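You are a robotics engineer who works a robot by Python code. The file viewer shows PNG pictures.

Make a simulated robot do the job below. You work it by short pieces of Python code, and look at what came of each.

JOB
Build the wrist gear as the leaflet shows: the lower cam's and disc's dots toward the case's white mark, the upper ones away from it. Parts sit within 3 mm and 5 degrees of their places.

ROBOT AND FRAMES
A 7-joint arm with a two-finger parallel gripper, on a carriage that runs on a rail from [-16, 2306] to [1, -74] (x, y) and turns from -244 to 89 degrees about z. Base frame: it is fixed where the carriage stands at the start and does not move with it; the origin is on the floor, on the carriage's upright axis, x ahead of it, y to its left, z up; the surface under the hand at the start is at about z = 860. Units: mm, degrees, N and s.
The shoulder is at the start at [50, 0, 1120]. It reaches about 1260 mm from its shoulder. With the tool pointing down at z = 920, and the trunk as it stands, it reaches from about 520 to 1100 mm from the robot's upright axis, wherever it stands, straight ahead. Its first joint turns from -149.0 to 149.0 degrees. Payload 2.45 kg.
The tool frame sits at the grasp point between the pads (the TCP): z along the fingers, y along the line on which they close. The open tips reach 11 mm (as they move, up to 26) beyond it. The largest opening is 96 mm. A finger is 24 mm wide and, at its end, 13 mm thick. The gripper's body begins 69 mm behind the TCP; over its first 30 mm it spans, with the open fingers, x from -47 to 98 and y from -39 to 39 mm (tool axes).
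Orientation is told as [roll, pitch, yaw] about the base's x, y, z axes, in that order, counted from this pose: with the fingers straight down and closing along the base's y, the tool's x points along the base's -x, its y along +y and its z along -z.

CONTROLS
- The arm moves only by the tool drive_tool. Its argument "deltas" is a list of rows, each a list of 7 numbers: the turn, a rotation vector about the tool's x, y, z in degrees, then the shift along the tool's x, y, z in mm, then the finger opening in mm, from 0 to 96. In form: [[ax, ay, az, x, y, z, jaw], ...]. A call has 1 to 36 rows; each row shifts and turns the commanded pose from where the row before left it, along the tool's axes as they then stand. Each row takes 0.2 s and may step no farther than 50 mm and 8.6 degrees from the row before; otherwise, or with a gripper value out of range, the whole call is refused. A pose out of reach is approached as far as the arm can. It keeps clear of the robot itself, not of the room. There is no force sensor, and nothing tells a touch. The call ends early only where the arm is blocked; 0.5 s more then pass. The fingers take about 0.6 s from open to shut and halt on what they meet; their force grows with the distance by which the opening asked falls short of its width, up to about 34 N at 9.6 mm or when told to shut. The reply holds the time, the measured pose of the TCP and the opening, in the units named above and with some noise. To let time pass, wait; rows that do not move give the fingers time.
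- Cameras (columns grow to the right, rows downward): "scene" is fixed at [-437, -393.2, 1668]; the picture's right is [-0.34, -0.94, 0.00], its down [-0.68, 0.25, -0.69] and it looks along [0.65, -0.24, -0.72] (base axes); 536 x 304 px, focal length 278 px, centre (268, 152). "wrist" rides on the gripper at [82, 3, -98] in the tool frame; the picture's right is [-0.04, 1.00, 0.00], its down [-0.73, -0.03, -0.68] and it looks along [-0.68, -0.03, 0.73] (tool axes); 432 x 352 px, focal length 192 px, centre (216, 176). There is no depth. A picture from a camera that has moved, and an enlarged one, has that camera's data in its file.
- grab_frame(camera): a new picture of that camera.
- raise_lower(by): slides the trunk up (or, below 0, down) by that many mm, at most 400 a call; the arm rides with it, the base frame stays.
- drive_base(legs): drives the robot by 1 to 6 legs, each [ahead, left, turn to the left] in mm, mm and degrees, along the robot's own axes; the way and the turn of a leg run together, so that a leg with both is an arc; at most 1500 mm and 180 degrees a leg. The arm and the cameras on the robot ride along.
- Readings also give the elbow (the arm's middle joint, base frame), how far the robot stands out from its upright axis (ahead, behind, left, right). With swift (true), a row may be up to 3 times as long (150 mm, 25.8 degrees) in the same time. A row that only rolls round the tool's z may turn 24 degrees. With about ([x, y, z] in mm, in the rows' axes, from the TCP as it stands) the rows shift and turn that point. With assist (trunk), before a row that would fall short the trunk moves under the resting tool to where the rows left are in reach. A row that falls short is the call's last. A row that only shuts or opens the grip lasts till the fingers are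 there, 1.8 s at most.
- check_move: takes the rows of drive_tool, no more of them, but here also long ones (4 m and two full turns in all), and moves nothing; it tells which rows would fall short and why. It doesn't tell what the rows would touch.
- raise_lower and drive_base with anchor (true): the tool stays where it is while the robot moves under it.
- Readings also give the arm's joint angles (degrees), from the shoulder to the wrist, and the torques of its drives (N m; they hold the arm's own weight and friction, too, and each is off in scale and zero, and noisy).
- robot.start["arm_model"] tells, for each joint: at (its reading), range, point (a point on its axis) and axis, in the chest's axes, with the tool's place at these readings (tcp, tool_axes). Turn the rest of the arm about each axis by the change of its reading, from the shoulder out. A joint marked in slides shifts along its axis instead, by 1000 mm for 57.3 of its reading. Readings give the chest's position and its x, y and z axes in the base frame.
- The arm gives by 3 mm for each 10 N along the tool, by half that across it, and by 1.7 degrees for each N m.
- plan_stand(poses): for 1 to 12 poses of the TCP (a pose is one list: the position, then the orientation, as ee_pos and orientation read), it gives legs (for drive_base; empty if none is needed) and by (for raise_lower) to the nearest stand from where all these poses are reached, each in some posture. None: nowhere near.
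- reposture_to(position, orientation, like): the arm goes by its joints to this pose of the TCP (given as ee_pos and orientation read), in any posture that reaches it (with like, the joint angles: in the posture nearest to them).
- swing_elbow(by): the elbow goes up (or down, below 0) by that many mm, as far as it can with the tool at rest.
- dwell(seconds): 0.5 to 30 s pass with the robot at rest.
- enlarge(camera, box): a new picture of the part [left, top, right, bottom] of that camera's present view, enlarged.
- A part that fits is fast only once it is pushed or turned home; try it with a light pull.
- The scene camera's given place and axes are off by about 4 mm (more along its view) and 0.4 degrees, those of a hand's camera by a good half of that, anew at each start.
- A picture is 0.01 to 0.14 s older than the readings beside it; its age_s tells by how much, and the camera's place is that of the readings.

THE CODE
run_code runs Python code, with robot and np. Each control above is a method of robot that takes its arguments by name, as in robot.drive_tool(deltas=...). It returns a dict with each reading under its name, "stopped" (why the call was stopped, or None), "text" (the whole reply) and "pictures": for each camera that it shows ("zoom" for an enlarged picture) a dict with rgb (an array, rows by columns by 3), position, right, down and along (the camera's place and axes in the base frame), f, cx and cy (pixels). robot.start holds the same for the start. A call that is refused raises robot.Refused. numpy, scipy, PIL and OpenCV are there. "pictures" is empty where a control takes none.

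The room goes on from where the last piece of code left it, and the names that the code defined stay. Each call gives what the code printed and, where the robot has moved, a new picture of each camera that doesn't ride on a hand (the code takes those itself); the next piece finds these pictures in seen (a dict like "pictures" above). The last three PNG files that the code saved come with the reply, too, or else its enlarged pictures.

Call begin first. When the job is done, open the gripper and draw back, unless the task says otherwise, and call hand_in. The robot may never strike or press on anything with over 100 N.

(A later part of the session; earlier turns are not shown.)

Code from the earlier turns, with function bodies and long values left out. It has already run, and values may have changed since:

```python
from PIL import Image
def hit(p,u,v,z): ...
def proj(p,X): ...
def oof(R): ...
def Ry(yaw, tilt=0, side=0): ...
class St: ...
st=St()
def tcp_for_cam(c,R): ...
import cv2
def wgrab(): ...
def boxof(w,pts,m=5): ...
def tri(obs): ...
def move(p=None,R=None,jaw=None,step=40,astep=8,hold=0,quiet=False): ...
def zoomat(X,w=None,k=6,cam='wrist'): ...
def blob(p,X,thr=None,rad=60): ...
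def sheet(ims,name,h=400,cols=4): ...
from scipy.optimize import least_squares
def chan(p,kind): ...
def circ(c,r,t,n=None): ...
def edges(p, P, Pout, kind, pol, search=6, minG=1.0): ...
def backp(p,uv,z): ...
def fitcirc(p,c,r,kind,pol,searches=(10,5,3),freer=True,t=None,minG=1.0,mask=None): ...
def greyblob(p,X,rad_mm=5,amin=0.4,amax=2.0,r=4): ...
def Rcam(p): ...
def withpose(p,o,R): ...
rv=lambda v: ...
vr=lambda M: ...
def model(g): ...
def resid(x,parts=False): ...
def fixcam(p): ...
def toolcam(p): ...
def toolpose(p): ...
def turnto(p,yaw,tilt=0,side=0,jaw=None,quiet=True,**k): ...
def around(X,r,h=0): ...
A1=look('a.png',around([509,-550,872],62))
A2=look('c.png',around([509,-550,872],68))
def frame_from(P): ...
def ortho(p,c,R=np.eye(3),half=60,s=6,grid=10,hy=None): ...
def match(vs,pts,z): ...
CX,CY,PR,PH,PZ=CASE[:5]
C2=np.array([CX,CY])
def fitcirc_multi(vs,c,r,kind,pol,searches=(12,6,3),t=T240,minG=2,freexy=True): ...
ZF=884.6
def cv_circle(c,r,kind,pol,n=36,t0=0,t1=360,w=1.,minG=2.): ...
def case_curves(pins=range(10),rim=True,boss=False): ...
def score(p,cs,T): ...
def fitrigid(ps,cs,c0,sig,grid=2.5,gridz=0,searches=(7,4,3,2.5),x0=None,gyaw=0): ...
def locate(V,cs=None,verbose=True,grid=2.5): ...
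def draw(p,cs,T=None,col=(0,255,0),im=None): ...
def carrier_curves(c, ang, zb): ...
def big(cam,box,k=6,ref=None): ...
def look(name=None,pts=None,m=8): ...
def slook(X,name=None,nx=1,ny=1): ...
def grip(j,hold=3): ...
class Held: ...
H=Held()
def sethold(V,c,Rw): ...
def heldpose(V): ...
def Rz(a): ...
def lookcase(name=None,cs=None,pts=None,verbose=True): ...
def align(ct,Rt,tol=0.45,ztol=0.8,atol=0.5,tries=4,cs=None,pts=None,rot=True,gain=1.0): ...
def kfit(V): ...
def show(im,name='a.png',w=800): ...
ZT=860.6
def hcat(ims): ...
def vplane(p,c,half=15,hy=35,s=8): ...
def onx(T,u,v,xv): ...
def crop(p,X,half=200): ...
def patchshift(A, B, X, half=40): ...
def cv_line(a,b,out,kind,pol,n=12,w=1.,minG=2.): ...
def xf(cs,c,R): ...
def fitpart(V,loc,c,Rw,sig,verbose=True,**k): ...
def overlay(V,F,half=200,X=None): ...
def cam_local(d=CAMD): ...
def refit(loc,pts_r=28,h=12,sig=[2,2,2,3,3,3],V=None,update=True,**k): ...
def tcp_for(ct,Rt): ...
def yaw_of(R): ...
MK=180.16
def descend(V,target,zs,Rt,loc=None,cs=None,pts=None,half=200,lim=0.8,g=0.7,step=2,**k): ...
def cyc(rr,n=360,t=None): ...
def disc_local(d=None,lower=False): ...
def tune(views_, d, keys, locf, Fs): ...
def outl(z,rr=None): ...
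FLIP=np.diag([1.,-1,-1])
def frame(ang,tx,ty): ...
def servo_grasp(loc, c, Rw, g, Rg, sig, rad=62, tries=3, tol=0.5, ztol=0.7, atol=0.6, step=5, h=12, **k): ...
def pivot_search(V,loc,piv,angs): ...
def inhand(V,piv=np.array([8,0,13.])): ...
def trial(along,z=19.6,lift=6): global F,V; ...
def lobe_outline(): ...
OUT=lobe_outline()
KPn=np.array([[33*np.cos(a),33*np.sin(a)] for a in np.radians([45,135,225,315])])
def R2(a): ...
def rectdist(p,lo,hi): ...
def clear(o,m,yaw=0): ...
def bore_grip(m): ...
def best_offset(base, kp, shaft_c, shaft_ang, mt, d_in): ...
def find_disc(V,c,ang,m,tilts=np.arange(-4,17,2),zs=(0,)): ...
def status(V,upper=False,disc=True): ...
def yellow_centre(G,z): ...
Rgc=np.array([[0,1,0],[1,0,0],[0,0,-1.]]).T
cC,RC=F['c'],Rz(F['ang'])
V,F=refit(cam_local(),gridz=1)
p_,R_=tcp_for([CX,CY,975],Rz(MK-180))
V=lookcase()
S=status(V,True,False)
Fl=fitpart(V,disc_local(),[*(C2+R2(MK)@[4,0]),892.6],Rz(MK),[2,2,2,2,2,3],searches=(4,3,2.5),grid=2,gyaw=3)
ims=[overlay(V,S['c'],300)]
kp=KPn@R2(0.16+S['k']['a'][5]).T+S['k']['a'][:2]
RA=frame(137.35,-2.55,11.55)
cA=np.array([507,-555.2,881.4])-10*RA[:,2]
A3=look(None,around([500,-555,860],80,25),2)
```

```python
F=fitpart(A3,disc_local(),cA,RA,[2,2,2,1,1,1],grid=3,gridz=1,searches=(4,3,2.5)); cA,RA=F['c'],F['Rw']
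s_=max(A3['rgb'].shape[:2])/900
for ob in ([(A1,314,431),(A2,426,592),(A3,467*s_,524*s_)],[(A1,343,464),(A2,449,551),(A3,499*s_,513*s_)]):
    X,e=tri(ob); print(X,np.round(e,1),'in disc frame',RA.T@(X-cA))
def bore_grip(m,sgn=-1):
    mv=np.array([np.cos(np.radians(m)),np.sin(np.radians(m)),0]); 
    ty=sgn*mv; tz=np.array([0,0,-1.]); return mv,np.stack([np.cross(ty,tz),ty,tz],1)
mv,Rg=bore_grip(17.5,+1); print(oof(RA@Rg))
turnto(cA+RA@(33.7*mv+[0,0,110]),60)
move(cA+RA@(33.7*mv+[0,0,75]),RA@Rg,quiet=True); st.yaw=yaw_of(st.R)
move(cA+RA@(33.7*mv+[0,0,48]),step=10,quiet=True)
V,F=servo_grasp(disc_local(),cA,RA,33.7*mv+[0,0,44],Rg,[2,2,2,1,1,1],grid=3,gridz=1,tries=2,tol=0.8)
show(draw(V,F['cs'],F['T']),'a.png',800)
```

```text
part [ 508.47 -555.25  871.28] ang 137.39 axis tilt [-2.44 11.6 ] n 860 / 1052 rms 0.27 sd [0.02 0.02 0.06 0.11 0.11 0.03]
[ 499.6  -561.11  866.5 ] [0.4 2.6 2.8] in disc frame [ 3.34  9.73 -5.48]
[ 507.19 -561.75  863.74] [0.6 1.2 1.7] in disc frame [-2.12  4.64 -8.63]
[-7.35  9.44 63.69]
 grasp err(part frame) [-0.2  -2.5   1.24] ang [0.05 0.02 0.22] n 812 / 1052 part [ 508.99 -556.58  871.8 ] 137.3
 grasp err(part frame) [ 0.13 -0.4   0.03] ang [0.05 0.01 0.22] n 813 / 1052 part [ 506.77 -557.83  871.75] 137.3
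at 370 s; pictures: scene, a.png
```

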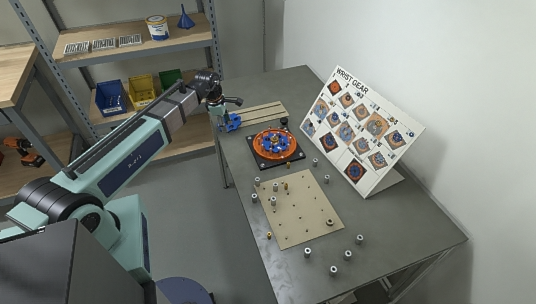

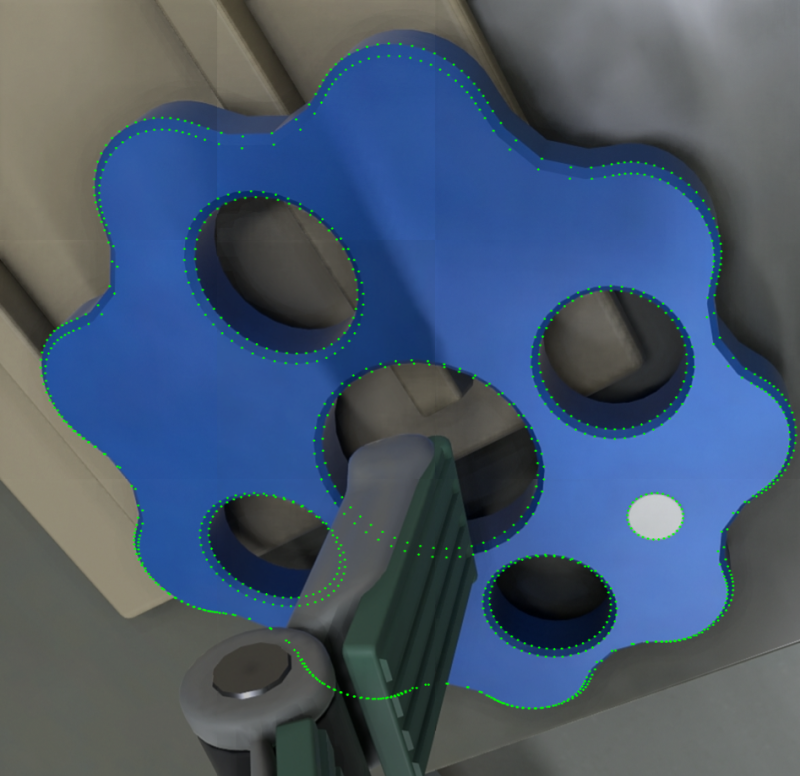

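```python
move(st.p+F['Rw']@[0,0.3,-14],step=4,quiet=True)
V,F=servo_grasp(disc_local(),F['c'],F['Rw'],33.7*mv+[0,0,28.7],Rg,[2,2,2,1,1,1],grid=2,gridz=1,tries=3,tol=0.7,step=2)
sethold(V,F['c'],F['Rw'])
grip(48,3); grip(33,4)
V,F=refit(disc_local(),62,grid=1.5,gridz=1)
move(st.p+[0,0,12],step=3,quiet=True,hold=2)
V,F=refit(disc_local(),62,grid=1.5,gridz=1); print(V['op'],V['tq'])
show(draw(V,F['cs'],F['T']),'a.png',700)
```

```text
grasp err(part frame) [-0.57  0.22  1.48] ang [0.05 0.05 0.21] n 779 / 1052 part [ 508.41 -556.27  872.67] 137.3
 grasp err(part frame) [-0.23 -0.01 -0.37] ang [0.04 0.04 0.21] n 771 / 1052 part [ 507.68 -556.21  871.26] 137.3
held at [  0.08 -33.48  28.32] tilt [] axis [-0.  0. -1.]
jaw 48 -> 47.6 [476.2, -536.5, 894.8] None
jaw 33 -> 44.2 [476.1, -536.6, 894.8] None
in hand: change [ 0.32 -0.66  0.1   0.07 -0.4  -0.41] n 801 / 1052 rms 0.43 sd [0.02 0.01 0.03 0.03 0.04 0.02]
held at [  0.54 -34.06  28.36] tilt [] axis [ 0.  0. -1.]
in hand: change [ 0.01  0.01 -0.    0.01 -0.01  0.  ] n 796 / 1052 rms 0.42 sd [0.02 0.01 0.03 0.03 0.03 0.02]
held at [  0.53 -34.07  28.37] tilt [] axis [ 0.  0. -1.]
44.2 [-0.18, 21.5, -0.72, -1.72, -0.3, 0.32, -0.09]
at 378 s; pictures: scene, a.png
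```

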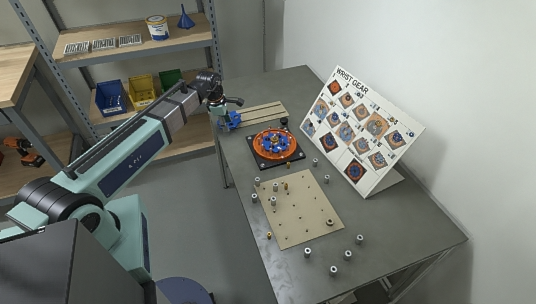

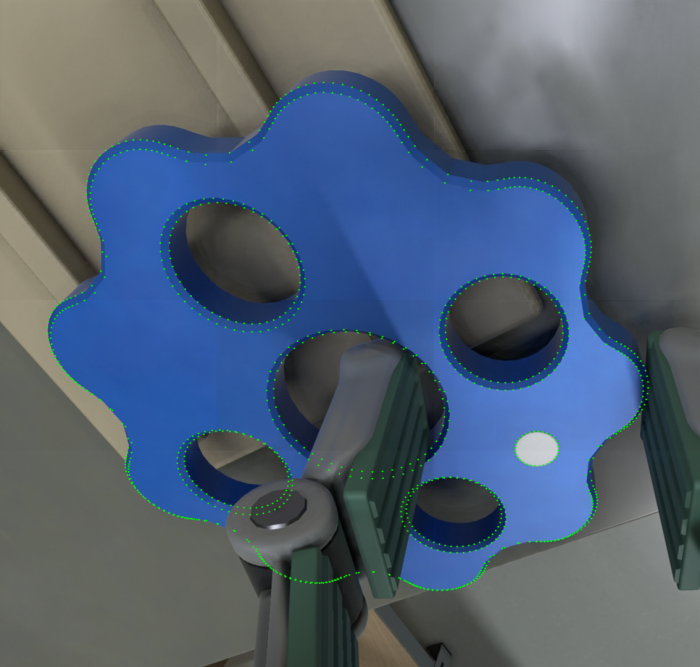

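```python
move(st.p+[0,0,40],step=15,quiet=True); move(st.p+[0,0,75],quiet=True)
mt=np.degrees(np.arctan2(*(H.R.T@[0,1,0])[1::-1])); print('m',mt)
tgt,tang=best_offset(MK-180,kp,[0.2,0],0.2,mt,11.7); print(tgt-C2,tang)
p_,R_=tcp_for([*tgt,990],Rz(tang)); print(p_,oof(R_))
move(st.p+[0,-20,0],Ry(0),astep=4,quiet=True)
move(p_,R_,step=20,astep=4,quiet=True); st.yaw=yaw_of(R_)
move(st.p-[0,0,44],step=10,quiet=True)
V,F=refit(disc_local(),62,grid=1.5,gridz=1)
V=align([*tgt,943],Rz(tang),tries=2)
V,ims=descend(V,tgt,[933,926],Rz(tang),disc_local(),half=330,step=3)
V=align([*tgt,925],Rz(tang),tries=3,tol=0.4)
show(draw(V,case_curves()),'a.png',900)
```

```text
m 18.196420181043134
offset [7.3  2.12 0.  ] clear ring,drive,finger,shaft [ 1.1  -0.07  4.51 -0.07]
[7.3  2.14] 0.16009015003336152
[ 344.17 -678.69 1018.53] [  0.28   0.15 -71.64]
in hand: change [-0.01 -0.02 -0.01 -0.03 -0.02  0.  ] n 761 / 1052 rms 0.40 sd [0.01 0.02 0.03 0.04 0.03 0.02]
held at [  0.52 -34.08  28.38] tilt [] axis [ 0.  0. -1.]
 align err [ 3.17 -0.46  0.62] ang [-0.05 -0.34  0.05] | fit n 357 rms 0.43 shift [ 0.71 -1.06 -0.53] tq [0.05, 24.18, 3.05]
 align err [ 0.11 -0.59  0.41] ang [-0.06 -0.35  0.06] | fit n 370 rms 0.41 shift [-0.21  0.44 -0.2 ] tq [-0.04, 23.7, 3.45]
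 align err [ 0.11 -0.59  0.41] ang [-0.06 -0.36  0.06] | fit n 369 rms 0.41 shift [-0.19  0.44 -0.2 ] tq [-0.42, 24.47, 3.39]
 align err [-1.16 -0.32 -0.23] ang [-0.06 -0.35  0.06] | fit n 348 rms 0.43 shift [-0.65  0.78  0.23] tq [-0.33, 24.67, 3.35]
in hand: change [-0.   -0.   -0.01 -0.01 -0.01  0.01] n 793 / 1052 rms 0.39 sd [0.01 0.02 0.03 0.03 0.03 0.02]
 align err [0.38 0.06 0.41] ang [-0.04 -0.34  0.06] | fit n 362 rms 0.44 shift [-0.8  -0.46  0.27] tq [-0.58, 24.13, 3.08]
in hand: change [-0.   -0.02 -0.02 -0.03 -0.01  0.01] n 792 / 1052 rms 0.39 sd [0.01 0.02 0.03 0.03 0.03 0.02]
 align err [0.39 0.04 1.46] ang [-0.04 -0.34  0.06] | fit n 364 rms 0.46 shift [-0.79 -0.45  0.32] tq [0.22, 24.11, 3.05]
 align err [-0.51  0.32 -0.15] ang [-0.04 -0.34  0.06] | fit n 362 rms 0.43 shift [-0.01  0.97  0.33] tq [-0.08, 24.48, 2.64]
 align err [ 0.52 -0.07 -0.75] ang [-0.03 -0.34  0.07] | fit n 361 rms 0.42 shift [ 0.58  0.79 -0.19] tq [-0.89, 24.62, 2.75]
 align err [-0.35  0.15  0.68] ang [-0.02 -0.34  0.06] | fit n 357 rms 0.42 shift [ 0.13 -0.61 -0.03] tq [-1.34, 24.13, 3.37]
at 399 s; pictures: scene, a.png
```

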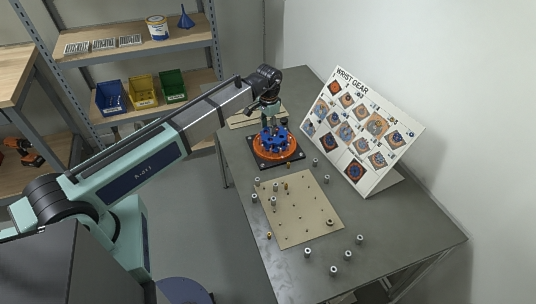

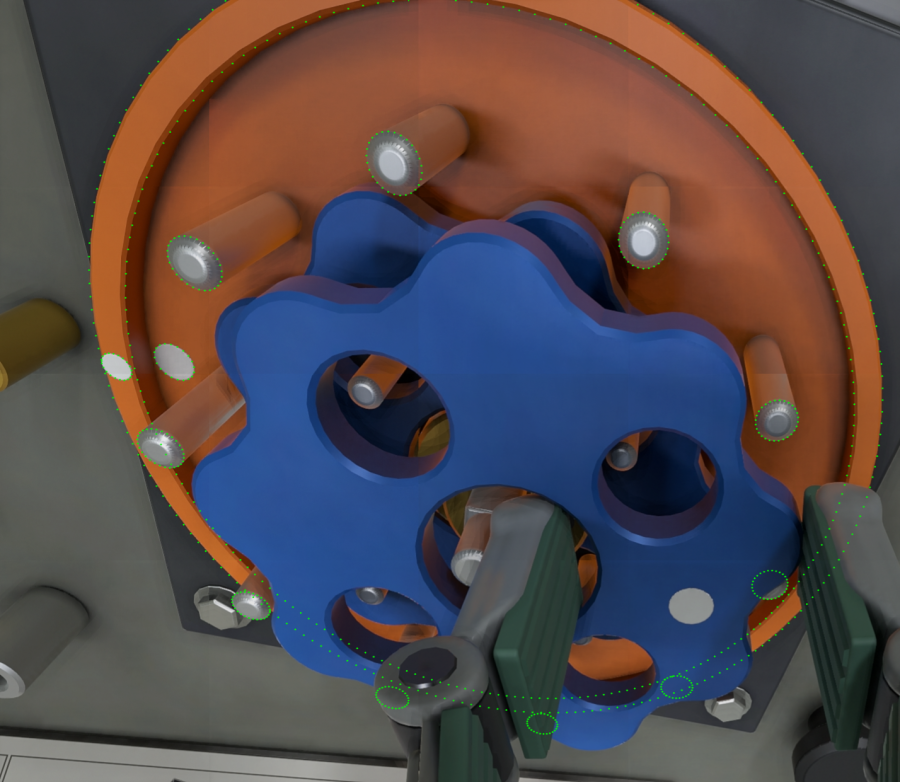

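```python
V,ims=descend(V,C2+[7.15,1.9],[920.5,916],Rz(tang),disc_local(),half=330,step=1.5)
t2=C2+[7.45,1.1]
V=align([*t2,913.0],Rz(tang),tries=3,tol=0.45,ztol=0.6)
_,F=refit(disc_local(),V=V,update=False,grid=1)
show(hcat(ims+[crop(V,[*t2,923],330)]),w=1400)
```

```text
align err [-0.66  0.42 -1.87] ang [-0.04 -0.35  0.06] | fit n 376 rms 0.44 shift [-0.99 -0.09  0.15] tq [-0.17, 24.37, 1.92]
in hand: change [ 0.   -0.01 -0.01 -0.02 -0.02  0.01] n 793 / 1052 rms 0.39 sd [0.01 0.02 0.03 0.03 0.03 0.02]
 align err [0.33 0.01 0.26] ang [-0.04 -0.35  0.06] | fit n 376 rms 0.43 shift [ 0.14 -0.08  0.32] tq [-0.11, 23.91, 2.48]
in hand: change [-0.   -0.01 -0.01 -0.03 -0.01  0.  ] n 799 / 1052 rms 0.39 sd [0.01 0.02 0.03 0.03 0.03 0.02]
 align err [0.01 0.82 3.3 ] ang [-0.05 -0.35  0.06] | fit n 379 rms 0.45 shift [ 0.13 -0.1   0.29] tq [-0.73, 24.27, 2.45]
 align err [0.07 0.74 0.67] ang [-0.03 -0.35  0.05] | fit n 406 rms 0.45 shift [-0.31 -0.08  1.7 ] tq [-0.47, 24.8, 2.03]
 align err [-0.48 -1.11 -0.2 ] ang [-0.04 -0.31  0.05] | fit n 396 rms 0.41 shift [-0.48 -0.54 -0.71] tq [-0.31, 23.44, 2.28]
 align err [ 0.54 -0.13 -0.12] ang [-0.11 -0.19  0.04] | fit n 401 rms 0.43 shift [-0.29 -0.68  0.23] tq [-2.47, 24.8, 2.16]
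in hand: change [-0.01 -0.01 -0.   -0.04 -0.02  0.01] n 774 / 1052 rms 0.41 sd [0.01 0.02 0.03 0.04 0.03 0.02]
offsets [   0  660 1320 1980]
at 405 s; pictures: scene, a.png
```

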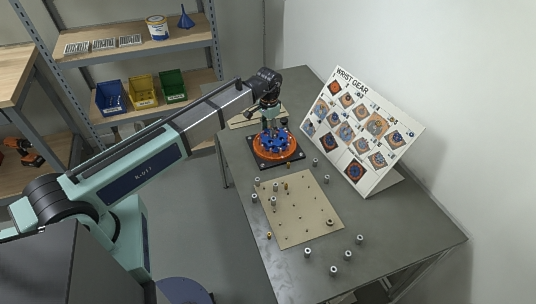

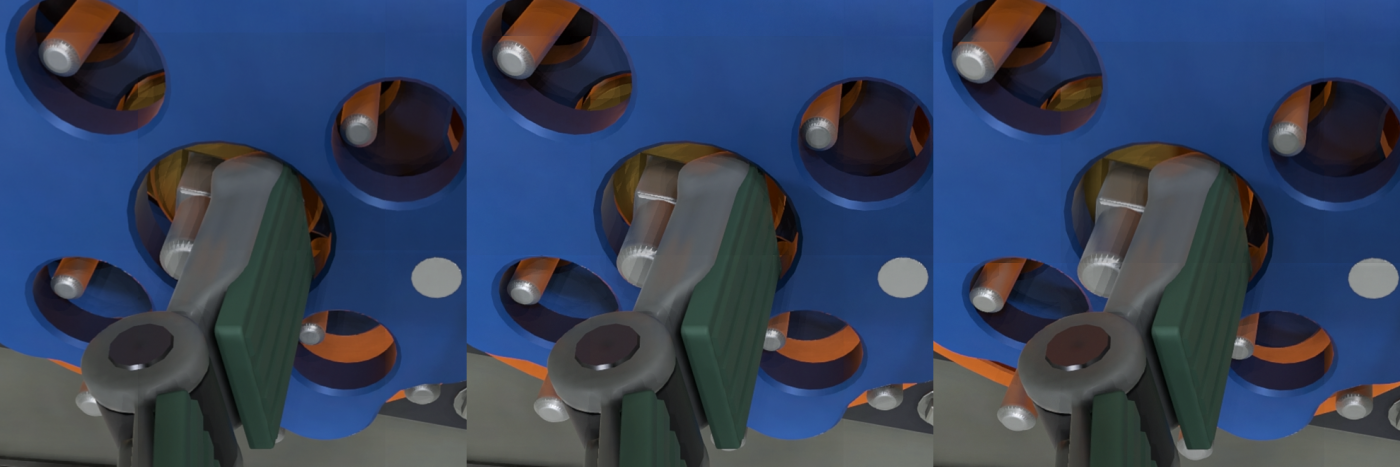

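```python
move(st.p+[-0.9,0,0],quiet=True,hold=1)
V=align([*t2,913.0],Rz(tang),tries=0)
grip(41,3); grip(45.6,5)
V=lookcase()
F=find_disc(V,[*t2,912.6],tang,18.2)
show(overlay(V,F,600),'a.png',800)
```

```text
align err [-0.18  0.25  0.24] ang [-0.04 -0.36  0.06] | fit n 399 rms 0.43 shift [-0.54 -0.01  0.44] tq [-0.62, 24.6, 2.64]
jaw 41 -> 44.6 [344.2, -679.7, 940.8] None
jaw 45.6 -> 45.4 [344.2, -679.7, 940.9] None
locate: shift [-0.38  0.95 -0.22 -0.08 -0.08  0.07] n 445 / 720 rms 0.41 sd [0.06 0.05 0.04]
part [ 306.26 -691.2   902.41] ang -0.85 axis tilt [-0.73 -0.4 ] n 417 / 1052 rms 0.45 sd [0.03 0.04 0.09 0.09 0.13 0.04]
disc rel case [ 1.78 -0.26 17.81]
at 409 s; pictures: scene, a.png
```

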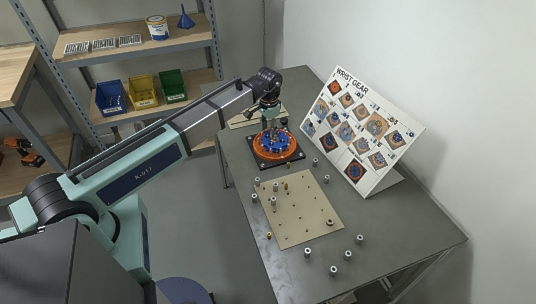

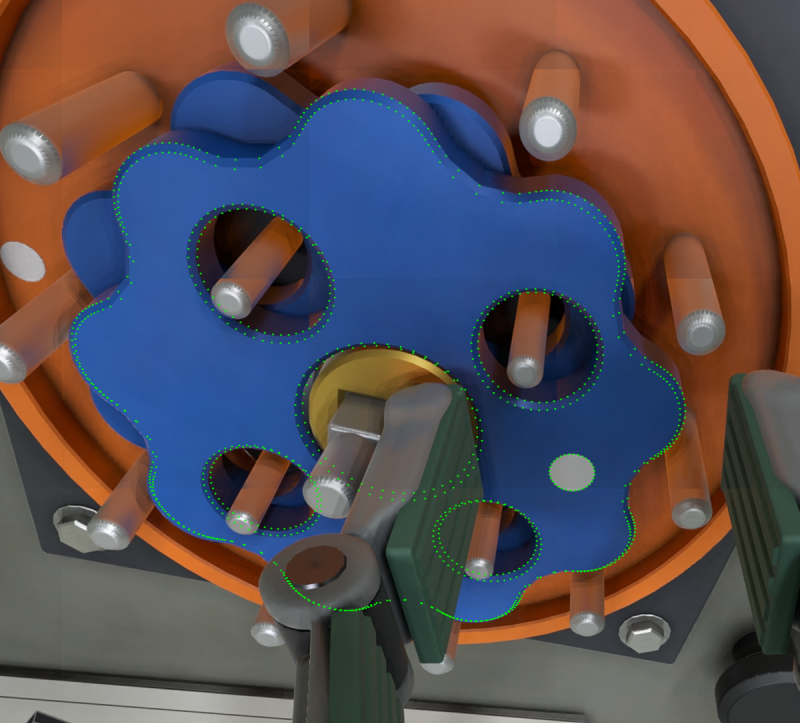

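```python
mw=np.array([np.cos(np.radians(18.2)),np.sin(np.radians(18.2)),0])
move(st.p+2.5*mw,step=1.5,quiet=True,hold=1)
move(st.p+[0,0,35],step=6,quiet=True)
turnto([CX,CY-10,995],-90,jaw=96)
def lower_curves():
    # outline of the lower disc where it shows beside the upper one
    cs=disc_local()[:2]; out=[]
    U=OUT@R2(0).T+[4,0]; ang=np.arctan2(U[:,1],U[:,0]); o=np.argsort(ang); rad=np.hypot(*U.T)
    for c in cs:
        Pw=c['P'][:,:2]@R2(180).T+[-4,0]; vis=np.hypot(*Pw.T)>np.interp(np.arctan2(Pw[:,1],Pw[:,0]),ang[o],rad[o])+1.0
        idx=np.where(vis)[0]
        for run in np.split(idx,np.where(np.diff(idx)>1)[0]+1):
            if len(run)>3: out.append(dict(c,P=c['P'][run],Q=c['Q'][run]))
    return out
LOW=lower_curves()
def status2(V):
    S=status(V,True,True)
    F=fitpart(V,LOW,[*(C2+R2(MK)@[4,0]),892.95],Rz(MK),[2,2,.1,.1,.1,3],verbose=False,searches=(4,3,2.5),grid=2,gyaw=1.5); print('lower disc',F['a'],F['n'],'/',F['N']); S['l']=F
    return S
def drawS(V,S):
    im=V['rgb'].copy()
    for k,col in (('c',(0,255,0)),('d',(0,255,0)),('l',(255,255,0))): im=draw(V,S[k]['cs'],S[k]['T'],im=im,col=col)
    return im
V=lookcase(); S=status2(V); show(drawS(V,S),'a.png',900)
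```

```text
locate: shift [ 1.13 -0.07  1.19  0.07 -0.02  0.02] n 600 / 720 rms 0.36 sd [0.09 0.09 0.05]
carrier [ 0.21 -0.1   0.1  -0.01  0.   -0.01] 74
cam [-0.9  -0.21  0.49 -0.06  0.26  1.73] 100
disc [-2.4  -0.28  0.36  0.   -0.05 -1.19] 909
lower disc [-0.43 -0.38  0.05 -0.03  0.02 -0.44] 166 / 264
at 413 s; pictures: scene, a.png
```

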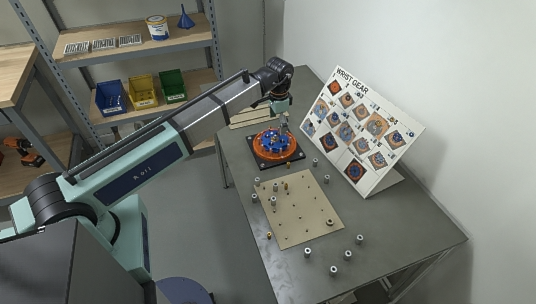

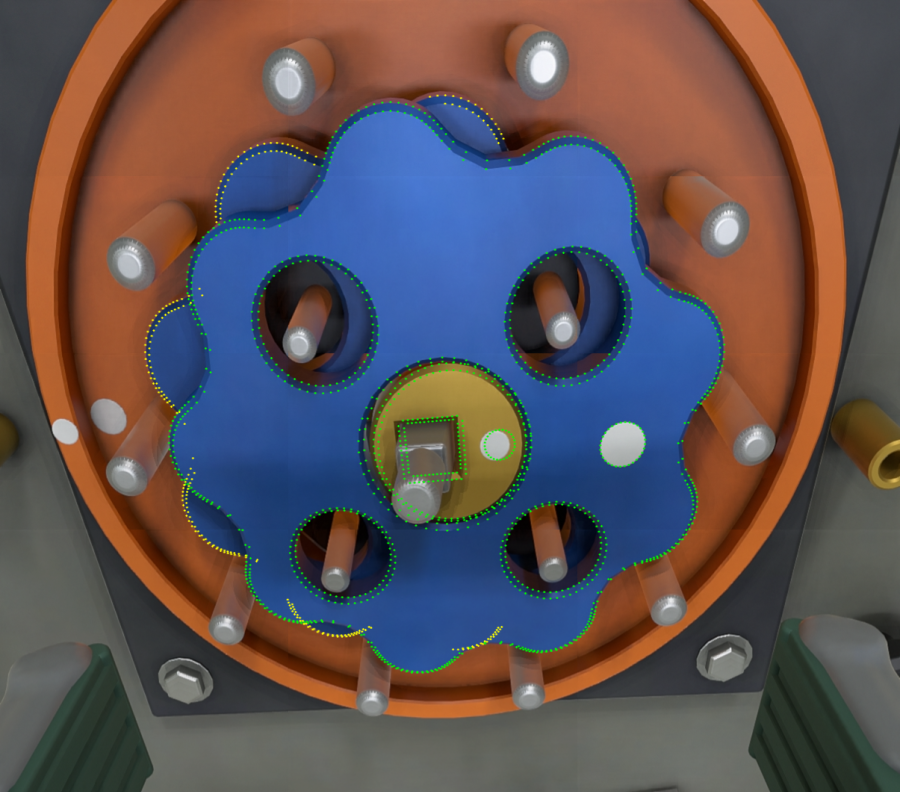

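```python
Fd=S['d']; cD,RD=Fd['c'],Rz(Fd['ang'])
pg=cD+RD@[-38.7,0,0]; Rn=Rz(-0.3); cG=pg+Rn@[38.7,0,0]
turnto(pg+[0,0,70],-180.3,jaw=87.5)
move(pg+[0,0,42],step=8,quiet=True)
H.t=np.array([38.7,0,20.]); H.R=FLIP.copy()
V=align(cG+[0,0,18],Rn,tries=3)
V,ims=descend(V,cG,[cD[2]+8,cD[2]+0.3],Rn,None,half=500,step=3)
grip(78,4)
V=lookcase(); S=status2(V); sethold(V,S['d']['c'],S['d']['Rw'])
show(drawS(V,S),'a.png',900)
```

```text
align err [ 0.73 -1.41  1.35] ang [-0.15  0.01  0.21] | fit n 349 rms 0.44 shift [ 0.71 -0.22 -0.13] tq [-0.27, 23.15, 2.25]
 align err [-0.03  0.29  0.09] ang [-0.15  0.01  0.21] | fit n 349 rms 0.48 shift [ 0.18  0.27 -0.57] tq [-0.87, 22.11, 2.54]
 align err [ 0.81  0.1  -0.19] ang [-0.16  0.02  0.21] | fit n 291 rms 0.48 shift [0.01 0.23 0.91] tq [0.46, 21.91, 1.82]
 align err [0.05 0.04 0.31] ang [-0.17  0.01  0.21] | fit n 269 rms 0.49 shift [-0.42 -0.29 -0.08] tq [-0.63, 22.56, 1.09]
jaw 78 -> 82.9 [268.0, -691.4, 924.0] None
locate: shift [ 0.34  0.26  0.1  -0.06  0.01  0.05] n 264 / 720 rms 0.48 sd [0.05 0.09 0.03]
carrier [ 0.3  -0.22 -0.11 -0.02  0.01 -0.01] 98
cam [-0.93 -0.27  0.59  0.96  0.65  2.36] 82
disc [-2.2  -0.04  0.16  0.01  0.09 -1.22] 772
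lower disc [-0.46 -0.45 -0.08  0.01 -0.02 -0.29] 102 / 264
held at [38.91  0.28 20.93] tilt [] axis [ 0.  0. -1.]
at 423 s; pictures: scene, a.png
```

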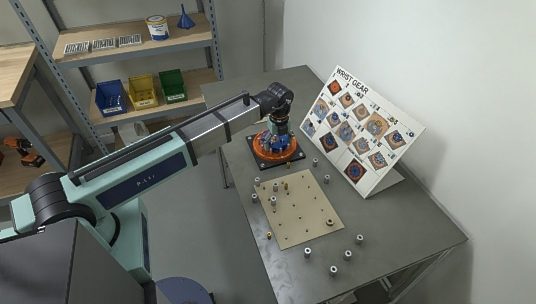

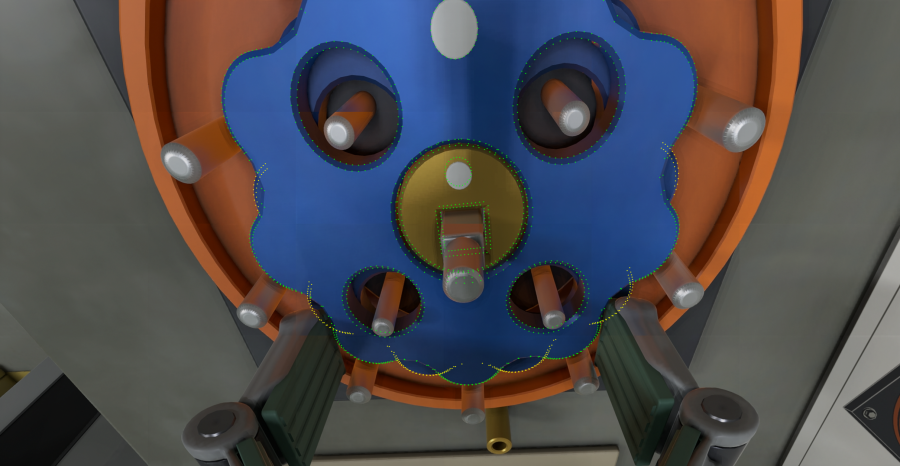

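```python
def status(V,upper=False,disc=True):
    out={}
    F=fitrigid(V,carrier_curves([CX,CY],45.16,ZF+0.5),[CX,CY,ZF+37.3],[2,2,2,1,1,3],grid=1.5,gyaw=3); print('carrier',F['a'],F['n']); out['k']=F
    z=902.7 if upper else 892.6; a=MK-180 if upper else MK
    F=fitpart(V,cam_local(),[CX,CY,z],Rz(a),[1.5,1.5,.3,.3,.3,4],verbose=False,searches=(4,3,2.5),grid=2.5,gyaw=6); print('cam',F['a'],F['n']); out['c']=F
    if disc:
        F=fitpart(V,disc_local(),[*(C2+R2(a)@[4,0]),z],Rz(a),[2,2,2,2,2,3],verbose=False,searches=(4,3,2.5),grid=2,gyaw=3); print('disc',F['a'],F['n']); out['d']=F
    return out
c,Rw=heldpose(V); Rt=Rz(MK-180-S['d']['ang'])@Rw
V=align([*(C2+R2(MK-180)@[4.0,0]),c[2]],Rt,tries=4,tol=0.35,ztol=1.2,atol=0.35)
S=status2(V)
grip(85.5,4)
V=lookcase(); S=status2(V)
move(st.p+[-1,0,0],quiet=True)
move(st.p+[0,0,35],step=6,quiet=True)
turnto([CX,CY-10,995],-90,jaw=96)
V=lookcase(); S=status2(V); show(drawS(V,S),'a.png',900)
```

```text
align err [-2.2  -0.03  0.01] ang [ 0.   -0.02 -1.22] | fit n 273 rms 0.49 shift [-0.31 -0.27 -0.12] tq [-0.94, 21.88, 1.7]
 align err [ 0.51 -0.41  0.01] ang [-0.   -0.01 -0.2 ] | fit n 277 rms 0.51 shift [-0.47 -0.18  0.07] tq [-1.78, 23.63, 1.05]
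 align err [-0.16 -0.16  0.02] ang [ 0.02 -0.03 -0.21] | fit n 277 rms 0.50 shift [-0.96 -0.75 -1.15] tq [-0.42, 21.9, 0.48]
carrier [ 0.3  -0.23 -0.12 -0.01 -0.01 -0.  ] 92
cam [-0.   -0.35 -0.06  0.09 -0.08  1.3 ] 181
disc [-0.05 -0.16  0.05  0.03  0.08 -0.19] 780
lower disc [-0.41 -0.48 -0.08 -0.02 -0.02 -0.34] 106 / 264
jaw 85.5 -> 85.2 [270.9, -692.1, 925.2] None
locate: shift [ 0.98  0.78  1.15 -0.09  0.08  0.02] n 273 / 720 rms 0.49 sd [0.05 0.09 0.03]
carrier [ 0.3  -0.22 -0.13 -0.02  0.01 -0.  ] 91
cam [ 0.01 -0.34 -0.05  0.06 -0.11  1.22] 171
disc [ 0.05 -0.05  0.05  0.02  0.09 -0.23] 779
lower disc [-0.39 -0.46 -0.1  -0.01 -0.02 -0.36] 113 / 264
locate: shift [-0.07  0.76 -0.13 -0.03 -0.07  0.  ] n 598 / 720 rms 0.37 sd [0.1  0.09 0.05]
carrier [ 0.23 -0.12  0.04 -0.05  0.01 -0.  ] 77
cam [-0.04 -0.28  0.08 -0.12 -0.    1.05] 172
disc [ 0.02  0.07  0.24 -0.   -0.03 -0.21] 895
lower disc [-0.43 -0.37  0.02 -0.    0.02 -0.44] 174 / 264
at 433 s; pictures: scene, a.png
```

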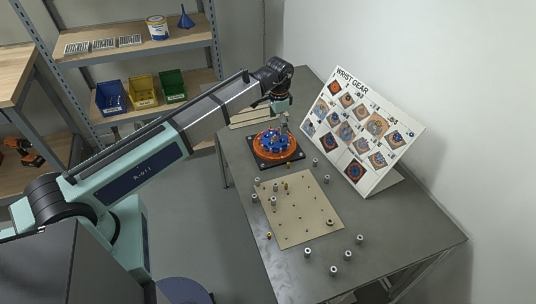

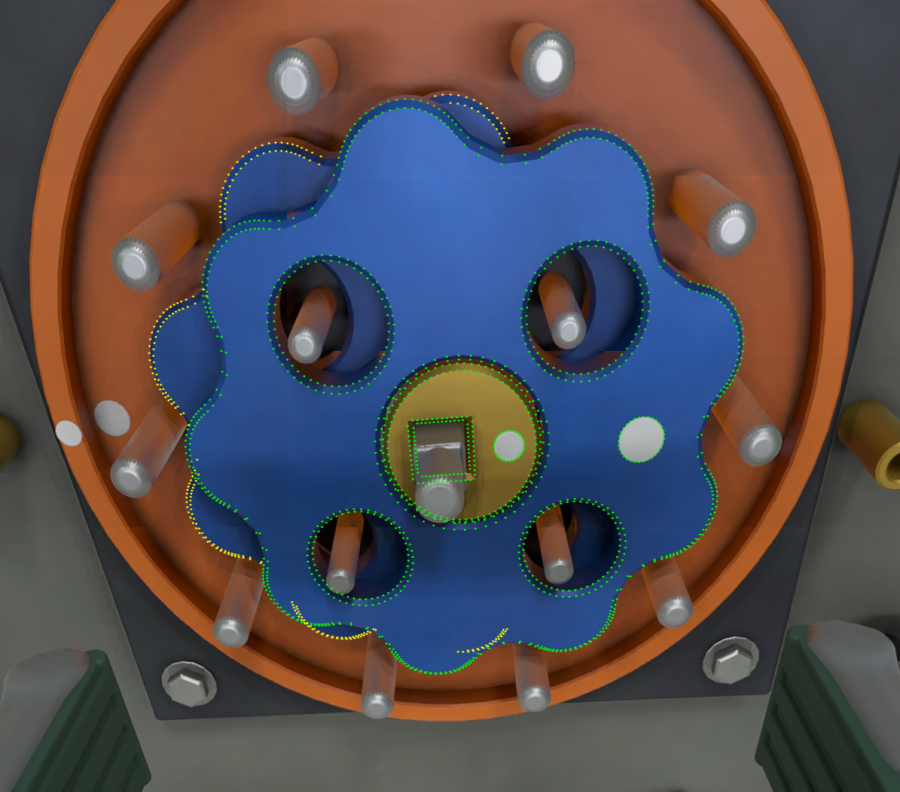

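```python
move([CX-100,CY,1040],quiet=True)
r=robot.drive_base(legs=[[0,70,0]]); print(r['ee_pos'],r['chest position'],r['robot x, y, heading'],r['orientation'])
st.p=st.p+[-0.8,70,0]
r=move([110,-640,1040],Ry(-90),jaw=96)
U1=look(None,[[40,-520,860],[200,-520,895],[200,-820,895],[40,-820,895]],0); show(U1,'a.png',900)
turnto([100,-640,1010],-180)
U2=look(None,[[40,-520,860],[200,-520,895],[200,-820,895],[40,-820,895]],0); show(U2,'b.png',900)
print(U1['rgb'].shape,U2['rgb'].shape)
```

```text
[206.4, -622.3, 1037.4] [-0.1, 1.0, 1120.4] [1.5, 2.9, -0.1] [0.2, -0.1, -90.1]
at [ 111.8 -641.8 1038.8] [  0.3   0.  -90.1] err [ 1.8 -1.8 -1.2] [-0.  -0.3 -0.1] open 96.3 tq [-0.8, 21.71, 6.83, 5.48] t 436.4
(1147, 1164, 3) (836, 2283, 3)
at 440 s; pictures: scene, a.png, b.png
```

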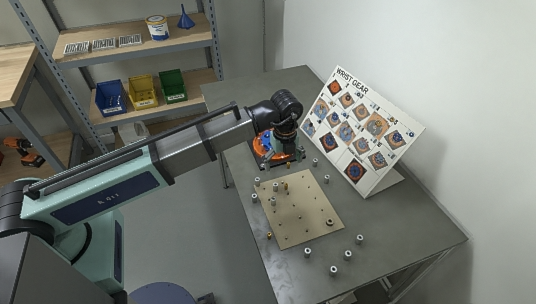

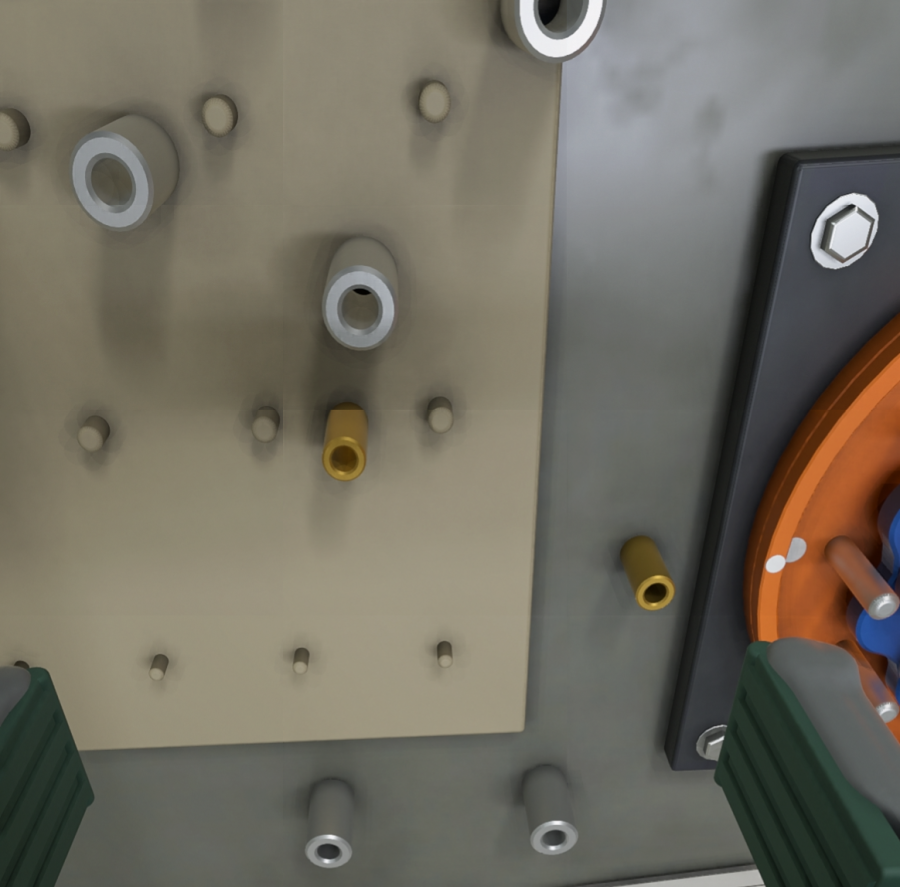

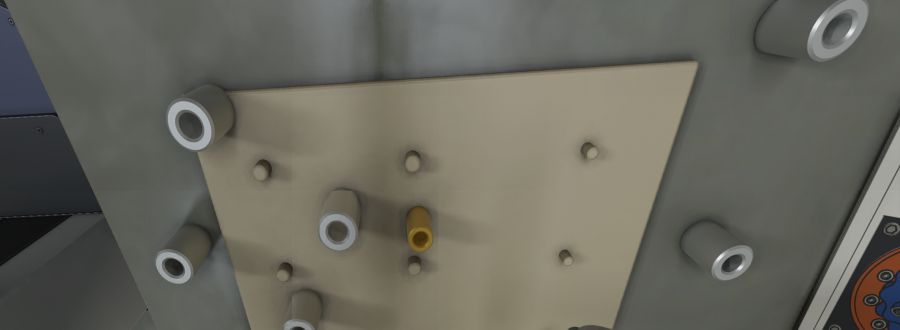

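```python
s1=1164/900; s2=2283/900
def t2v(a,b): return tri([(U1,a[0]*s1,a[1]*s1),(U2,b[0]*s2,b[1]*s2)])
for n,a,b in [('r2',(360,307),(338,231)),('b2',(344,457),(420,237)),('r1',(553,5),(191,124)),('r6',(328,851),(732,262)),('r5',(554,837),(838,28)),('peg',(441,417),(412,162)),('peg',(264,426),(414,267))]:
    X,e=t2v(a,b); print(n,X,np.round(e,1))
print('r4',hit(U1,112*s1,181*s1,893),'r3',hit(U2,174*s2,267*s2,890),'b1',hit(U1,655*s1,592*s1,886))
b1=hit(U1,655*s1,592*s1,886)
turnto([b1[0],b1[1]+10,950],-90,jaw=40)
W1=look(None,around([*b1[:2],ZT],12,30),4)
turnto([b1[0]-15,b1[1],950],0)
W2=look(None,around([*b1[:2],ZT],12,30),4)
Image.fromarray(hcat([W1['rgb'],W2['rgb']])).save('a.png')
```

```text
r2 [ 104.38 -616.09  899.62] [0.2 0.2]
b2 [  97.09 -653.16  893.15] [0.1 0.1]
r1 [ 147.04 -564.98  898.98] [0.7 0.7]
r6 [  76.77 -804.84  891.47] [0.1 0.1]
r5 [ 163.77 -802.39  891.04] [0.1 0.1]
peg [ 123.97 -650.53  874.44] [0.1 0.1]
peg [  73.6  -650.74  873.79] [0. 0.]
r4 [  51.06 -589.69  893.  ] r3 [  86.97 -531.6   890.  ] b1 [ 188.75 -702.26  886.  ]
offsets [  0 432 864]
at 447 s; pictures: scene, a.png
```

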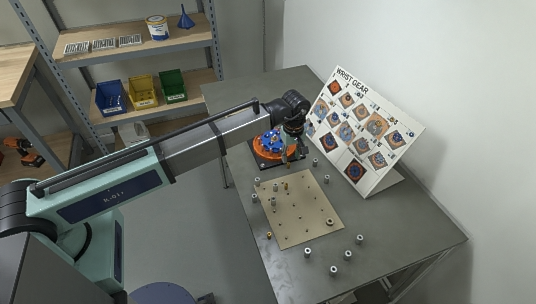

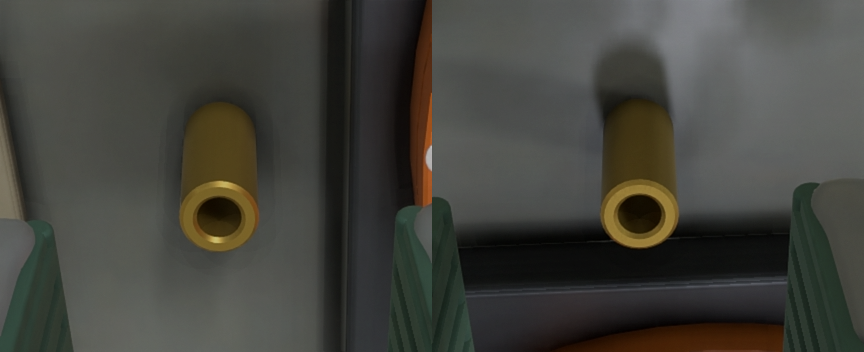

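```python
BU=dict(R=6.,ch=0.8,rb=3.4,cb=0.8,L=26.)
def tube_local(d,camloc,sides=True,bottom=True,kind='gray'):
    R_,ch,rb,cb,L_=d['R'],d['ch'],d['rb'],d['cb'],d['L']
    cs=[cv_circle([0,0,L_-ch],R_,'gray',0,48,minG=1.2),cv_circle([0,0,L_],R_-ch,'gray',0,48,minG=1.2),cv_circle([0,0,L_],rb+cb,'gray',0,40,minG=1.2),cv_circle([0,0,L_-cb],rb,'gray',0,36,minG=1.2)]
    a0=np.degrees(np.arctan2(camloc[1],camloc[0])); D=np.hypot(*camloc[:2]); half=np.degrees(np.arccos(min(1,R_/D)))
    pol=-1 if kind=='yel' else 0; mg=1.5 if kind=='yel' else 0.6
    if bottom: cs.append(cv_circle([0,0,ch],R_,kind,pol,24,a0-half*.8,a0+half*.8,minG=mg))
    if sides:
        for s in (-1,1):
            u=np.array([np.cos(np.radians(a0+s*half)),np.sin(np.radians(a0+s*half)),0]); cs.append(cv_line(R_*u+[0,0,ch],R_*u+[0,0,L_-ch],u,kind,pol,20,minG=mg))
    return cs
def fittube(V,d,c,Rw=np.eye(3),sig=[2,2,1,.2,.2,.01],kind='gray',sides=True,bottom=True,**k):
    k.setdefault('searches',(4,3,2.5))
    return fitpart(V,tube_local(d,Rw.T@(V['position']-c),sides,bottom,kind),c,Rw,sig,**k)
def tune_tube(vs,d,Fs,keys,kind):
    for it in range(3):
        loc=lambda dd,V,F:tube_local(dd,F['Rw'].T@(V['position']-F['c']),kind=kind)
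        E=[[edges(V,c['P'],c['Q'],c['kind'],c['pol'],2.5,c['minG']) for c in xf(loc(d,V,F),F['c'],F['Rw'])] for V,F in zip(vs,Fs)]
        def f(a):
            dd=dict(d); dd.update({k:d[k]+a[i] for i,k in enumerate(keys)}); out=[]
            for j,(V,F) in enumerate(zip(vs,Fs)):
                b=a[len(keys)+3*j:][:3]
                for c,(q,nn,G,ok) in zip(loc(dd,V,F),E[j]): out.append(((proj(V,c['P']+F['c']+b)-q)*nn).sum(1)[ok])
            return np.concatenate(out)
        so=least_squares(f,np.zeros(len(keys)+3*len(Fs)),loss='cauchy',f_scale=0.5); a=so.x
        d=dict(d); d.update({k:d[k]+a[i] for i,k in enumerate(keys)})
        for j,F in enumerate(Fs): F['c']=F['c']+a[len(keys)+3*j:][:3]; F['Rw']=np.eye(3)
        print({k:round(float(v),2) for k,v in d.items()},np.median(np.abs(f(a))),[F['c'] for F in Fs])
    return d
Fs=[fittube(W_,BU,np.r_[b1[:2],ZT],kind='yel',grid=3,gridz=1) for W_ in (W1,W2)]
BU2=tune_tube([W1,W2],BU,Fs,['ch','rb','cb','L'],'yel')
Fs=[fittube(W_,BU2,F['c'],kind='yel',grid=0) for W_,F in zip((W1,W2),Fs)]
Image.fromarray(cv2.resize(hcat([overlay(W_,F,110,F['c']+[0,0,14]) for W_,F in zip((W1,W2),Fs)]),None,fx=2.5,fy=2.5,interpolation=cv2.INTER_CUBIC)).save('a.png')
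```

```text
part [ 189.1  -703.87  860.91] ang -0.00 axis tilt [-0.04 -0.03] n 134 / 236 rms 0.61 sd [0.06 0.34 0.58 0.19 0.15 0.01]
part [ 189.78 -703.46  860.84] ang 0.00 axis tilt [-0.03  0.03] n 127 / 236 rms 0.51 sd [0.35 0.06 0.57 0.15 0.19 0.01]
{'R': 6.0, 'ch': 0.57, 'rb': 3.39, 'cb': 0.61, 'L': 27.22} 0.8272310442926001 [array([ 189.11, -703.73,  859.93]), array([ 189.51, -703.47,  859.95])]
{'R': 6.0, 'ch': 0.57, 'rb': 3.39, 'cb': 0.61, 'L': 28.1} 0.2866493148105161 [array([ 189.11, -703.72,  859.06]), array([ 189.4 , -703.47,  859.28])]
{'R': 6.0, 'ch': 0.58, 'rb': 3.39, 'cb': 0.61, 'L': 28.22} 0.26081946939261147 [array([ 189.11, -703.79,  858.83]), array([ 189.28, -703.47,  859.35])]
part [ 189.13 -703.81  858.81] ang 0.00 axis tilt [-0.05  0.03] n 203 / 236 rms 0.36 sd [0.05 0.21 0.42 0.14 0.11 0.01]
part [ 189.27 -703.46  859.36] ang -0.00 axis tilt [ 0.01 -0.  ] n 204 / 236 rms 0.38 sd [0.23 0.05 0.43 0.12 0.14 0.01]
offsets [  0 220 440]
at 447 s; pictures: a.png
```

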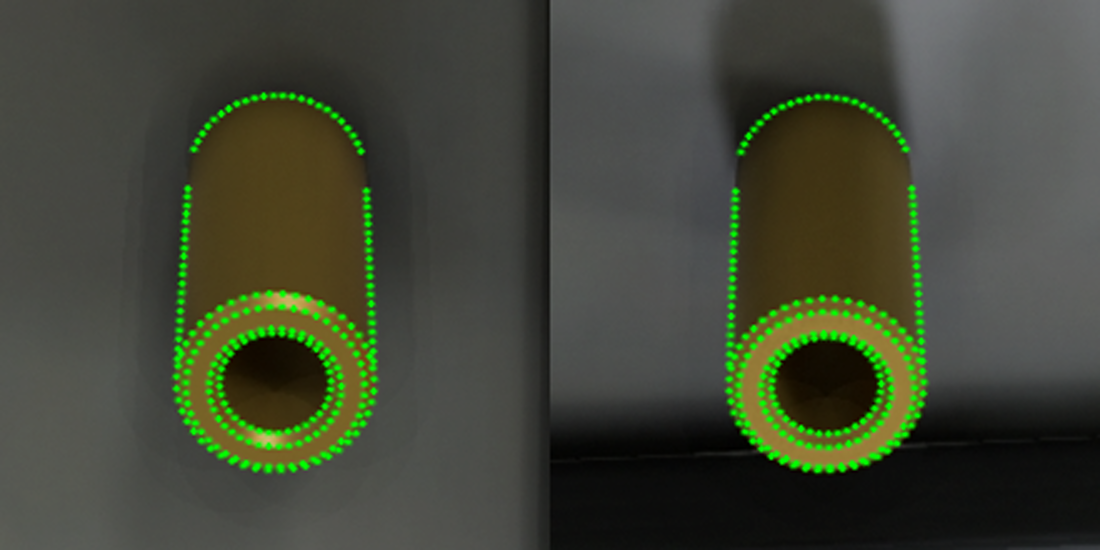

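```python
b1=np.array([189.2,-703.5,ZT])
PB_=np.vstack([around(b1,12,30),around([CX,CY,ZF],88,36)])
Ws=[]
for p_,yw in (([205,-700,965],0),([225,-680,965],-90),([205,-700,965],-180),([225,-715,965],80)):
    turnto(p_,yw,jaw=96); V=look(None,PB_,2); Ws.append(locate(V))
def tune_tube_joint(vs,d,c,keys,kind):
    c=np.array(c,float)
    for it,s in enumerate((5,3,2.5,2.5)):
        loc=lambda dd,V:tube_local(dd,V['position']-c,kind=kind)
        E=[[edges(V,k['P'],k['Q'],k['kind'],k['pol'],s,k['minG']) for k in xf(loc(d,V),c,np.eye(3))] for V in vs]
        def f(a):
            dd=dict(d); dd.update({k:d[k]+a[i] for i,k in enumerate(keys)}); out=[]
            for j,V in enumerate(vs):
                for k,(q,nn,G,ok) in zip(loc(dd,V),E[j]): out.append(((proj(V,k['P']+c+a[len(keys):])-q)*nn).sum(1)[ok])
            return np.concatenate(out)
        so=least_squares(f,np.zeros(len(keys)+3),loss='cauchy',f_scale=0.5); a=so.x
        d=dict(d); d.update({k:d[k]+a[i] for i,k in enumerate(keys)}); c=c+a[len(keys):]
    print({k:round(float(v),2) for k,v in d.items()},np.median(np.abs(f(a))),c); return d,c
Fs=[fittube(W_,BU2,b1,kind='yel',grid=2,gridz=1) for W_ in Ws]
BU3,cb1=tune_tube_joint(Ws,BU2,np.mean([F['c'] for F in Fs],0),['R','ch','rb','cb','L'],'yel')
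Fs=[fittube(W_,BU3,cb1,sig=[3,3,3,.1,.1,.01],kind='yel',grid=0) for W_ in Ws]
Image.fromarray(cv2.resize(hcat([overlay(W_,F,100,F['c']+[0,0,14]) for W_,F in zip(Ws,Fs)]),None,fx=1.6,fy=1.6,interpolation=cv2.INTER_CUBIC)).save('a.png')
```

```text
locate: shift [ 0.31  0.97 -0.76  0.01  0.02  0.  ] n 331 / 720 rms 0.52 sd [0.09 0.17 0.17]
locate: shift [-1.47 -0.33 -1.33  0.02 -0.07  0.04] n 424 / 720 rms 0.47 sd [0.08 0.08 0.07]
locate: shift [-0.46  0.24  0.23  0.02  0.07  0.04] n 304 / 720 rms 0.36 sd [0.11 0.13 0.06]
locate: shift [-1.56  0.04  0.09  0.06  0.16 -0.02] n 393 / 720 rms 0.41 sd [0.11 0.1  0.09]
part [ 189.4  -701.82  859.31] ang -0.00 axis tilt [-0.04  0.02] n 185 / 236 rms 0.29 sd [0.15 0.05 0.47 0.11 0.12 0.01]
part [ 188.56 -702.37  859.31] ang -0.00 axis tilt [0.03 0.02] n 205 / 236 rms 0.40 sd [0.12 0.25 0.48 0.15 0.13 0.01]
part [ 188.3  -701.71  859.59] ang 0.00 axis tilt [ 0.1  -0.07] n 193 / 236 rms 0.39 sd [0.25 0.06 0.49 0.12 0.15 0.01]
part [ 188.64 -701.26  859.33] ang 0.00 axis tilt [ 0.02 -0.04] n 193 / 236 rms 0.34 sd [0.07 0.23 0.48 0.14 0.12 0.01]
{'R': 5.9, 'ch': 0.01, 'rb': 3.39, 'cb': -0.02, 'L': 26.82} 0.35266287697645676 [ 188.81 -701.76  860.98]
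part [ 188.85 -701.76  861.45] ang 0.00 axis tilt [-0. -0.] n 194 / 236 rms 0.40 sd [0.17 0.04 0.54 0.08 0.09 0.01]
part [ 188.88 -701.63  861.19] ang -0.00 axis tilt [0.02 0.01] n 201 / 236 rms 0.30 sd [0.12 0.28 0.5  0.09 0.09 0.01]
part [ 189.27 -701.73  861.94] ang 0.00 axis tilt [ 0.05 -0.02] n 228 / 236 rms 0.44 sd [0.28 0.04 0.53 0.08 0.09 0.01]
part [ 188.75 -701.77  860.86] ang -0.00 axis tilt [0.01 0.01] n 199 / 236 rms 0.34 sd [0.07 0.26 0.51 0.09 0.08 0.01]
offsets [  0 200 396 596 796]
at 463 s; pictures: scene, a.png
```

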